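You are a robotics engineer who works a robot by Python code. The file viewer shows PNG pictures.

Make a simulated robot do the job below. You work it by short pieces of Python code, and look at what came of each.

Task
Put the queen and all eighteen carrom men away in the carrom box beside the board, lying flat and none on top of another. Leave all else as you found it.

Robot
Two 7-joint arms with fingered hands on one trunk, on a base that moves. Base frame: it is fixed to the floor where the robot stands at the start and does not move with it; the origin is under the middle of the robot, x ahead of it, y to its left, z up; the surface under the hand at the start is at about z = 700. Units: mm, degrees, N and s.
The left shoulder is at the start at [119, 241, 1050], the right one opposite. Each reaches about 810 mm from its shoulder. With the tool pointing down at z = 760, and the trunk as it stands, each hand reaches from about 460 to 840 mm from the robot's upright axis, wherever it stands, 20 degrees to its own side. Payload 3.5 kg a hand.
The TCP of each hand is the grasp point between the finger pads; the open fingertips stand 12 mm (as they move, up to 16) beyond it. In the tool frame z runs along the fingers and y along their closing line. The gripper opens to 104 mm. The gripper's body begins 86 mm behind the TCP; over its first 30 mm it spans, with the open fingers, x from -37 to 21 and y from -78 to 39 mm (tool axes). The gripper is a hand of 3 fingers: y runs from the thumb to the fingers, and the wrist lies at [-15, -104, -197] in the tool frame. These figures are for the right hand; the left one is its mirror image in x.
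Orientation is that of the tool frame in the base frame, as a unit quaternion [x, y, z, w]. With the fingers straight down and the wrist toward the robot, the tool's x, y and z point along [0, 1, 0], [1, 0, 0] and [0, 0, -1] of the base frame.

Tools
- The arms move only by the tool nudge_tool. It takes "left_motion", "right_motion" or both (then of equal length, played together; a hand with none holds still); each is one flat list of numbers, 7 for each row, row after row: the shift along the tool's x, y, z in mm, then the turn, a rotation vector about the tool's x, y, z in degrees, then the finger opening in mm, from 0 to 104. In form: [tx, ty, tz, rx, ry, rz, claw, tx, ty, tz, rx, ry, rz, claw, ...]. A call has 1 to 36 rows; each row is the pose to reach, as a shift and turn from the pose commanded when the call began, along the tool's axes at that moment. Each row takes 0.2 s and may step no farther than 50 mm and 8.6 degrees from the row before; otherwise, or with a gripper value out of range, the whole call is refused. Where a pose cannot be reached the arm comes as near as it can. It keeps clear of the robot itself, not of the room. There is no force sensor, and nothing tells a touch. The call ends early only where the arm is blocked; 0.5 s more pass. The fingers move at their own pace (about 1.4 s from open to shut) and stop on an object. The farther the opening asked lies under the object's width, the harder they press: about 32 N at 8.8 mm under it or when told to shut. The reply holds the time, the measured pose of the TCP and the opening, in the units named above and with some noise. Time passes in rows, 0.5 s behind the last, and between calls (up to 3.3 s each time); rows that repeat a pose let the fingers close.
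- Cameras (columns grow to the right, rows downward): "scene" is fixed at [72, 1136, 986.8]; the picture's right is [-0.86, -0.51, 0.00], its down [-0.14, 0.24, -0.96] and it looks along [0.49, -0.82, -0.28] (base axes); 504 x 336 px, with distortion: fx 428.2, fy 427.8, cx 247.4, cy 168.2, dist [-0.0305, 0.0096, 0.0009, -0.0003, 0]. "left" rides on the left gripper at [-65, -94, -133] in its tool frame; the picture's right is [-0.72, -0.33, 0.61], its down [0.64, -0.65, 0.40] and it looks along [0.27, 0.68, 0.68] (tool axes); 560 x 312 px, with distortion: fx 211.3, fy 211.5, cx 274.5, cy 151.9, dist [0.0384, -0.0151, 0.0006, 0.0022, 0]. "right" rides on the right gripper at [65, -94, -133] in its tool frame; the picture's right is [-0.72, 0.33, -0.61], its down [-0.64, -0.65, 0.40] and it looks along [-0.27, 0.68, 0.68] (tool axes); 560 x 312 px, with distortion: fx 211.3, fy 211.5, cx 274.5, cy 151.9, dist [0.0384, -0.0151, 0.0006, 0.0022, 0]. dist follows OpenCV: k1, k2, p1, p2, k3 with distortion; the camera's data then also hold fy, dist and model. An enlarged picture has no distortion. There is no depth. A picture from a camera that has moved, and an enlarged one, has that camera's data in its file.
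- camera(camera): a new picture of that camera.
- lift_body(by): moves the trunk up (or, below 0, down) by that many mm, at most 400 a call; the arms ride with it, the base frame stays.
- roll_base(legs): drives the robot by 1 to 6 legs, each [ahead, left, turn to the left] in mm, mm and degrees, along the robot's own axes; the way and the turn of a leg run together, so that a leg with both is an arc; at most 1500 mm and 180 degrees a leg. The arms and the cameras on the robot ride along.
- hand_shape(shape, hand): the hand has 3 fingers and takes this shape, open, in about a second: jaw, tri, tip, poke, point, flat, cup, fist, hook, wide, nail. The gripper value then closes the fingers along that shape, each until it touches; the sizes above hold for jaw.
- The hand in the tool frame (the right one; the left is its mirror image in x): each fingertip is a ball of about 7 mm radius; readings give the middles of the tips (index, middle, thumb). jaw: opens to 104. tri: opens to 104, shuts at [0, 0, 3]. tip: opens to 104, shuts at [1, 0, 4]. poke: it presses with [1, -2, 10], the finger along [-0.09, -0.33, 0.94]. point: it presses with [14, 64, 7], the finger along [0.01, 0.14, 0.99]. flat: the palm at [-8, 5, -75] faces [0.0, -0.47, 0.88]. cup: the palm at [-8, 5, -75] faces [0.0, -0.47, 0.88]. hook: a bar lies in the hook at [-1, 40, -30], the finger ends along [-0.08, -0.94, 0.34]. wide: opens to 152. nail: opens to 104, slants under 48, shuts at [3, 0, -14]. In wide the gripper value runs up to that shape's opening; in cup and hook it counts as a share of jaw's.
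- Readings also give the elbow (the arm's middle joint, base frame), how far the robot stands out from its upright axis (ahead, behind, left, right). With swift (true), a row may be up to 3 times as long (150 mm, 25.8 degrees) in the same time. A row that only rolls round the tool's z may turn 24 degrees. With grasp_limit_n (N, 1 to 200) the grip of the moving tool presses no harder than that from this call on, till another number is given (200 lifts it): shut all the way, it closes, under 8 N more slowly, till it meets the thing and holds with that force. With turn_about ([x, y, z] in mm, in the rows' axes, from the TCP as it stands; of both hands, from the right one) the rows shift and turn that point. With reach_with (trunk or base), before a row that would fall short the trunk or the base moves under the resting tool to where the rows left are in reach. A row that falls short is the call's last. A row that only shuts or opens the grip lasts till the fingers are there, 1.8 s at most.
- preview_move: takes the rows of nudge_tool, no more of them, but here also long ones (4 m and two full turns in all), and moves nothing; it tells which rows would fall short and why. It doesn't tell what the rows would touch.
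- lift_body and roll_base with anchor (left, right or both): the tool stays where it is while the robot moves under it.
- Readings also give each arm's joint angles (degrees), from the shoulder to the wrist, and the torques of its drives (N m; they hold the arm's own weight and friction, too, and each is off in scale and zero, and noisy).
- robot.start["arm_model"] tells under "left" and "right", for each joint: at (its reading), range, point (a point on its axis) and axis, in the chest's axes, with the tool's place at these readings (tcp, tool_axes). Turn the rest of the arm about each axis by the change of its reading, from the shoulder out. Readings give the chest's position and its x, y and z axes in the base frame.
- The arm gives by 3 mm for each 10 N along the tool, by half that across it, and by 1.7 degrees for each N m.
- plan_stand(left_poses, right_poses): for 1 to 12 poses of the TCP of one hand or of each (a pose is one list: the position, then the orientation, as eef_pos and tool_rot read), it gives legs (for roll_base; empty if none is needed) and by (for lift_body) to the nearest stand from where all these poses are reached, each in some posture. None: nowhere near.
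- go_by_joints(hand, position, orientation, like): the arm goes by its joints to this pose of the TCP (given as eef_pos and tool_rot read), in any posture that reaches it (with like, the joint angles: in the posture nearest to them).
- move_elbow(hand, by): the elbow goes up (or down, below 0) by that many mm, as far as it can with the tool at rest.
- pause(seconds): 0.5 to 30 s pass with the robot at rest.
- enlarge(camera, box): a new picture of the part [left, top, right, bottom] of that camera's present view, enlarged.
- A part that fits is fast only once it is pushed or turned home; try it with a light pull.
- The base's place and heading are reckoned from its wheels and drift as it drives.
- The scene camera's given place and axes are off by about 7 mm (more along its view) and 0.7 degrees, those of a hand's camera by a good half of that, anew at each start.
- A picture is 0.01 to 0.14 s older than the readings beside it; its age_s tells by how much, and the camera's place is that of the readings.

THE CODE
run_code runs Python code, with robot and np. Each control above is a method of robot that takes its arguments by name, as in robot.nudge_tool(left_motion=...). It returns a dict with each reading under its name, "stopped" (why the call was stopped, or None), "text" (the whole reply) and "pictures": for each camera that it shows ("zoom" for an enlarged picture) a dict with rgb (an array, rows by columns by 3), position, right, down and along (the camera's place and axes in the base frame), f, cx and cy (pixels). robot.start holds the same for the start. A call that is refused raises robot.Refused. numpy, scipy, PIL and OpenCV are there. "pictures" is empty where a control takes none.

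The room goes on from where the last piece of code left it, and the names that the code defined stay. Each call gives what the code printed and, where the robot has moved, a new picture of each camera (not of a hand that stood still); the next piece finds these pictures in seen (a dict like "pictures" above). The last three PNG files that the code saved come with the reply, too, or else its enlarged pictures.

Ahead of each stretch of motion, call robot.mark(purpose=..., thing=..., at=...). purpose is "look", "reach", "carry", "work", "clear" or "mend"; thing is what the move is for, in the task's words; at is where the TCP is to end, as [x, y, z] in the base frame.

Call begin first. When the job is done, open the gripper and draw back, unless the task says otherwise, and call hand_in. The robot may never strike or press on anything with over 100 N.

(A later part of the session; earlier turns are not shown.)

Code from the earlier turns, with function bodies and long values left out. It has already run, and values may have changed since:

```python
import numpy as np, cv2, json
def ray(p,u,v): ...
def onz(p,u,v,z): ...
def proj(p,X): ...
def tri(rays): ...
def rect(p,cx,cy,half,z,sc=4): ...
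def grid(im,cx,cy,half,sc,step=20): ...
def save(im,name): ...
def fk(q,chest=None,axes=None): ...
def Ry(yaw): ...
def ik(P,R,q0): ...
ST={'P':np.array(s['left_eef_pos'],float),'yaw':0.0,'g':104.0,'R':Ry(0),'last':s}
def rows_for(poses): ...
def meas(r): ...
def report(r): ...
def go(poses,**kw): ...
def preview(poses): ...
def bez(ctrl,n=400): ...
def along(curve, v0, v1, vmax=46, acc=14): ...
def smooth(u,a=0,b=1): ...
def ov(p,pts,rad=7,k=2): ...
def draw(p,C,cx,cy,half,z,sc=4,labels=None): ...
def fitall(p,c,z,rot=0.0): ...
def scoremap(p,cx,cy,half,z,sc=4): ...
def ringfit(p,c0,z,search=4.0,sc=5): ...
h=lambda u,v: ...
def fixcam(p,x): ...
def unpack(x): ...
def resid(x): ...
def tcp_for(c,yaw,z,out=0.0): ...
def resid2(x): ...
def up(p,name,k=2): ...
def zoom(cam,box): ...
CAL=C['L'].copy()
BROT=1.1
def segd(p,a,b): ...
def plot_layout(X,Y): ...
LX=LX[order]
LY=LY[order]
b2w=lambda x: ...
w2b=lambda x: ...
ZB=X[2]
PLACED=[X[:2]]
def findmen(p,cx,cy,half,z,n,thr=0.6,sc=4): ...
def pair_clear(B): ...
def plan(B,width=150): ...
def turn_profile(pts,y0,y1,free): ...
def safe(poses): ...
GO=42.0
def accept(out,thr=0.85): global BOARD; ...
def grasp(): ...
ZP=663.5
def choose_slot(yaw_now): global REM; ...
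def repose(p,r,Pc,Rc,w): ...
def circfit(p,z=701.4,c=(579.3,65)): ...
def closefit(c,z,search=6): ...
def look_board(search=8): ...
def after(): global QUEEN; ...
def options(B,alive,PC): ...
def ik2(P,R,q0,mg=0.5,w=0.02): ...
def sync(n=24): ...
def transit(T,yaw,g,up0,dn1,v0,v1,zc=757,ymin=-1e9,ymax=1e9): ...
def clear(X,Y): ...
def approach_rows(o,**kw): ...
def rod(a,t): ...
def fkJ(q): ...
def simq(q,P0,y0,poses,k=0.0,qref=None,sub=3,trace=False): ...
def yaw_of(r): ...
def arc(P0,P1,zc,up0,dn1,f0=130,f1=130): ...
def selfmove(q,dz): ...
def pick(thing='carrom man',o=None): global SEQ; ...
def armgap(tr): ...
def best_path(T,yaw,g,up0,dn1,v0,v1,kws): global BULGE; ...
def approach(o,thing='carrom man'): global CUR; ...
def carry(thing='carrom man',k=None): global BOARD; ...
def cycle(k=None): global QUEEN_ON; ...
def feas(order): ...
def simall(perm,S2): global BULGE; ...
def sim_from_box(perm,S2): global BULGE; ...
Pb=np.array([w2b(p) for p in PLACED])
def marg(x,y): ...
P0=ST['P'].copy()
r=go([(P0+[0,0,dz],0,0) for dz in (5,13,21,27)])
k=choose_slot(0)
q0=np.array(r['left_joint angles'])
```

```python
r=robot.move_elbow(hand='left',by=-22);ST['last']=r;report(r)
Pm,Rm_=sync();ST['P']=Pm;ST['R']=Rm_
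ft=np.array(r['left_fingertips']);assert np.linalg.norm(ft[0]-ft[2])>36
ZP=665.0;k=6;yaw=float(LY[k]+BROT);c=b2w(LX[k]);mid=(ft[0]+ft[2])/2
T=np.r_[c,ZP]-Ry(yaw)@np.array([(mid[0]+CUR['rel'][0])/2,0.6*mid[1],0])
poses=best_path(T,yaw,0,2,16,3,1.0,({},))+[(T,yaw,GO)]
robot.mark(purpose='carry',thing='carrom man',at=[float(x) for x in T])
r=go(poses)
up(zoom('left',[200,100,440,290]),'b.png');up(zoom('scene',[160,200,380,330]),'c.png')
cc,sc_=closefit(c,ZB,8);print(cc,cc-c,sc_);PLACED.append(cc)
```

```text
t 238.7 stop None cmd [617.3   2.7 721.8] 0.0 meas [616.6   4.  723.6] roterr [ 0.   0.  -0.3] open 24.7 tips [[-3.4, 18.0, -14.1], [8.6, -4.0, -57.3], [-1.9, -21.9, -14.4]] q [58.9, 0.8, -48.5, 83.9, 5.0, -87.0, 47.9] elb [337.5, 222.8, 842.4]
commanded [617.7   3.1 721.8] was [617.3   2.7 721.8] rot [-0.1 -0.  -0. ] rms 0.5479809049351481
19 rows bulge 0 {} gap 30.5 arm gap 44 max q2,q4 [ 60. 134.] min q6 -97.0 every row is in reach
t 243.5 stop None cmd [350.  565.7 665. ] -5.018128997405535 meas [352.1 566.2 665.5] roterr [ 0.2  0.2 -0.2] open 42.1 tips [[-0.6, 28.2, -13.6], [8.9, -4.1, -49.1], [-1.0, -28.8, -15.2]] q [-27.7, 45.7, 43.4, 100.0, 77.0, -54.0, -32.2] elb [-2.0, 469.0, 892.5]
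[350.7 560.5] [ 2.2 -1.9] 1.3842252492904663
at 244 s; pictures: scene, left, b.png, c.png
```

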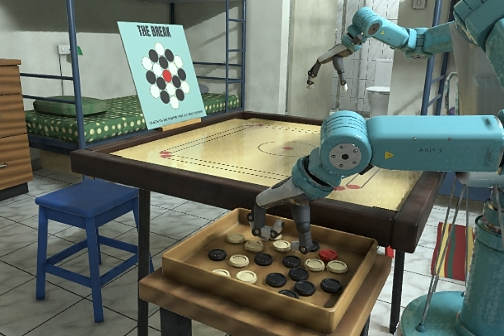

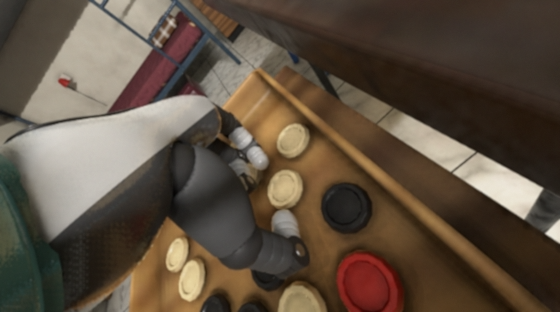

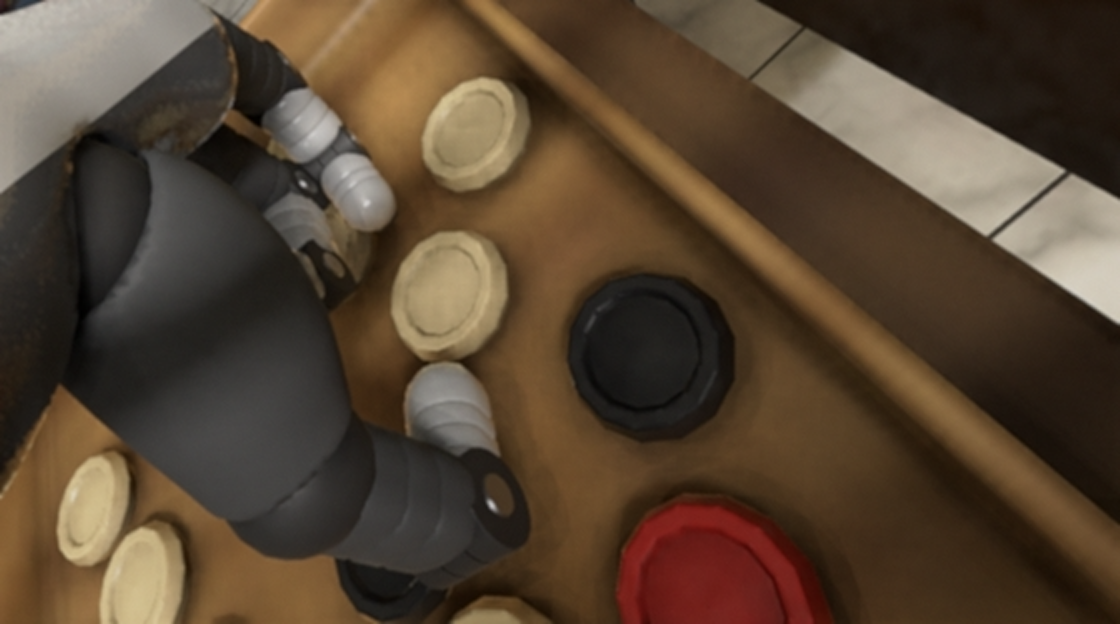

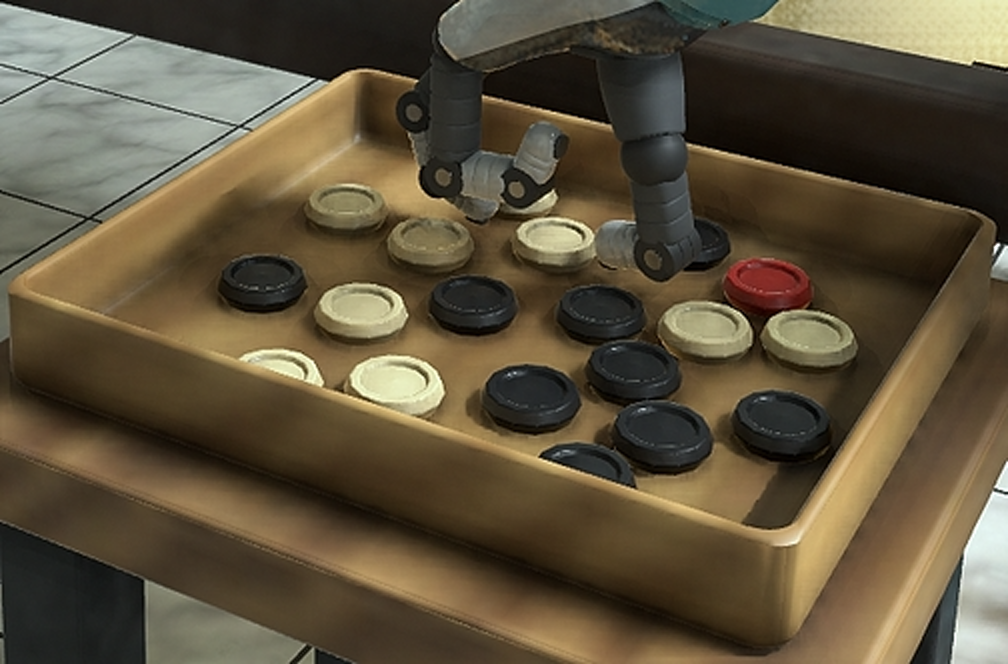

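```python
yaw=ST['yaw'];P0=ST['P'].copy();T=np.array([360,670,825.])
pts,u=along(np.vstack([bez([P0,P0+[0,0,25]],20),bez([P0+[0,0,25],P0+[0,0,130],T],200)[1:]]),5,3,acc=11)
poses=[(p,yaw,GO if p[2]<715 else min(104,GO+(p[2]-715)*0.65)) for p in pts]
pv=preview(poses);print(safe(poses),simq(ST['last']['left_joint angles'],ST['P'],yaw,poses,0.01))
assert 'every row is in reach' in pv['text']
robot.mark(purpose='clear',thing='carrom box',at=[float(x) for x in T])
r=go(poses)
up(zoom('scene',[160,200,380,330]),'c.png')
full=fixcam(robot.camera(camera='left')['pictures']['left'],CAL);uv=proj(full,np.c_[np.array(PLACED),np.full(19,ZB)]);print(uv.min(0),uv.max(0))
z=fixcam(zoom('left',[int(max(0,uv[:,0].min()-40)),int(max(0,uv[:,1].min()-30)),int(min(560,uv[:,0].max()+50)),int(min(312,uv[:,1].max()+35))]),CAL)
save(draw(z,PLACED,335,614,145,ZB,3),'a.png')
up(zoom('scene',[60,100,460,260]),'b.png')
PP=np.array(PLACED);D=np.linalg.norm(PP[:,None]-PP[None],axis=2)+999*np.eye(19);print('least centre distance',D.min())
```

```text
every row is in reach
left fingertips at the last pose, as now bent (base frame): [[388.0, 666.0, 840.0], [357.0, 679.0, 875.0], [331.0, 671.0, 841.0]]
37.61766183530359 [-26.4  62.4  66.5  82.1  89.6 -77.  -38.8]
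t 245.7 stop None cmd [360. 670. 825.] -5.018128997405535 meas [359.5 670.8 826.3] roterr [ 0.   0.2 -0.2] open 100.0 tips [[-0.7, 54.0, 4.4], [9.3, -3.5, -46.5], [0.8, -59.2, 1.6]] q [-28.2, 63.0, 66.7, 81.8, 90.8, -76.0, -39.0] elb [50.4, 521.7, 962.0]
[330.4 139.4] [535.5 320.8]
least centre distance 33.28251907947824
at 246 s; pictures: scene, left, c.png, a.png, b.png
```

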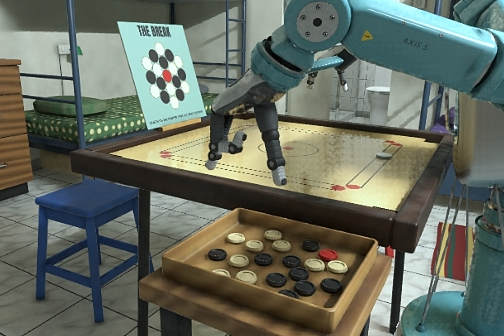

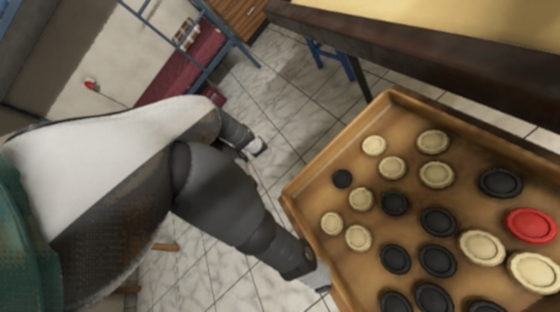

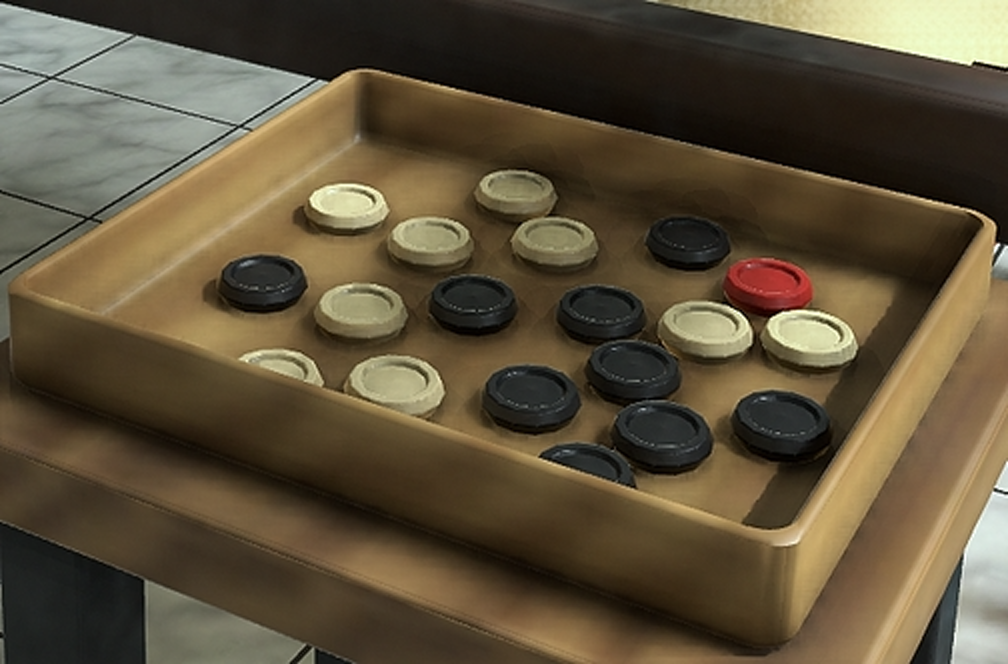

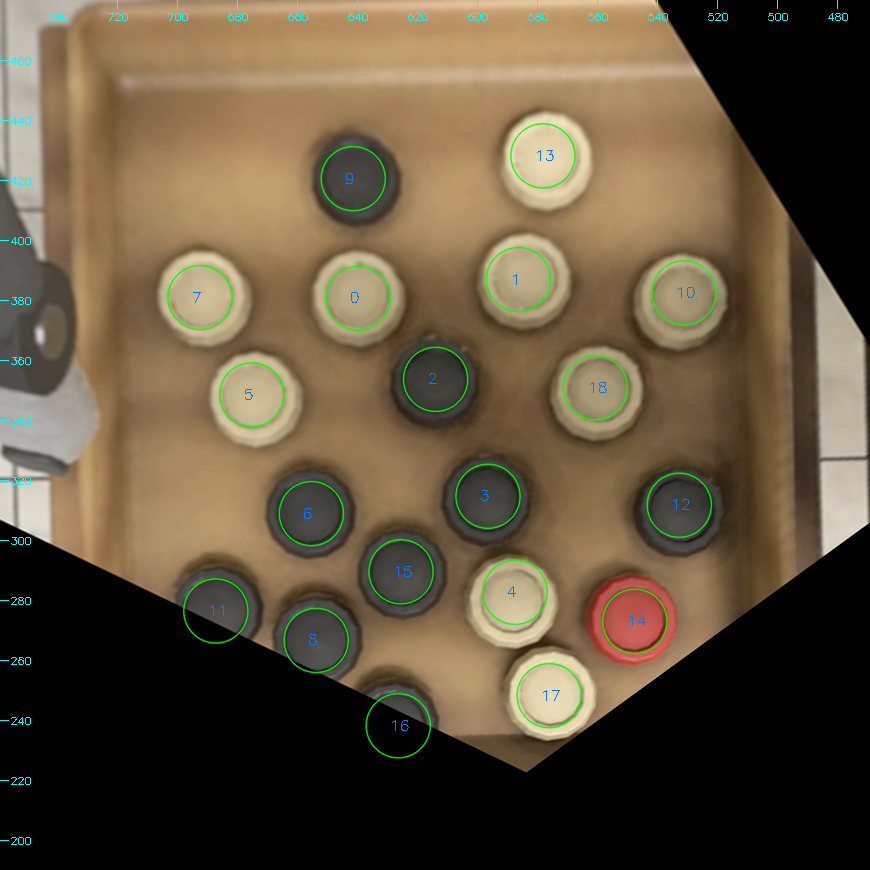

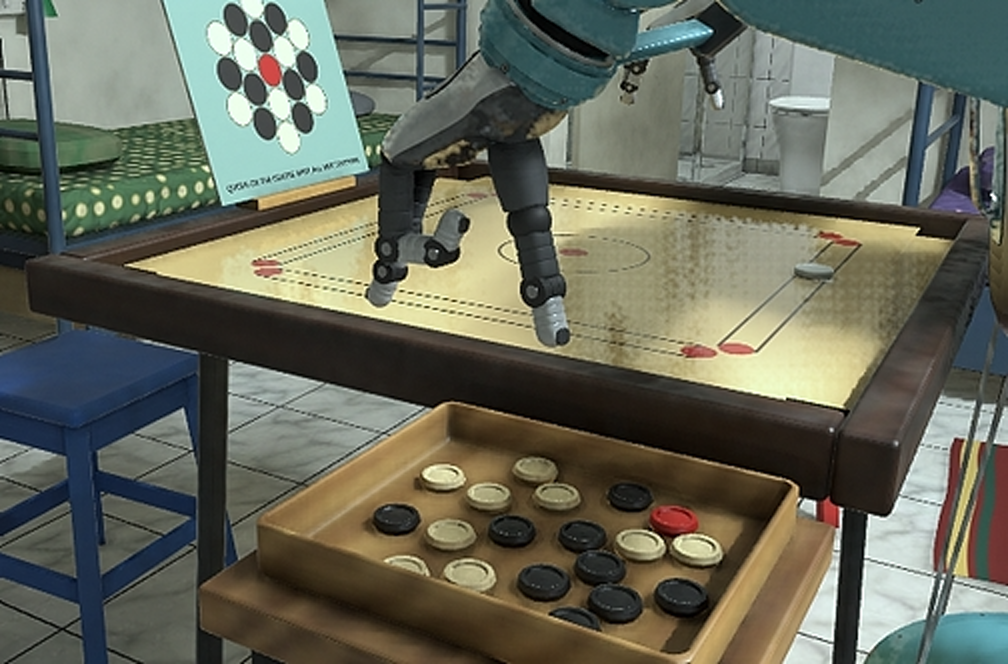

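Request:
hand_in()

```text
Handed in.
```

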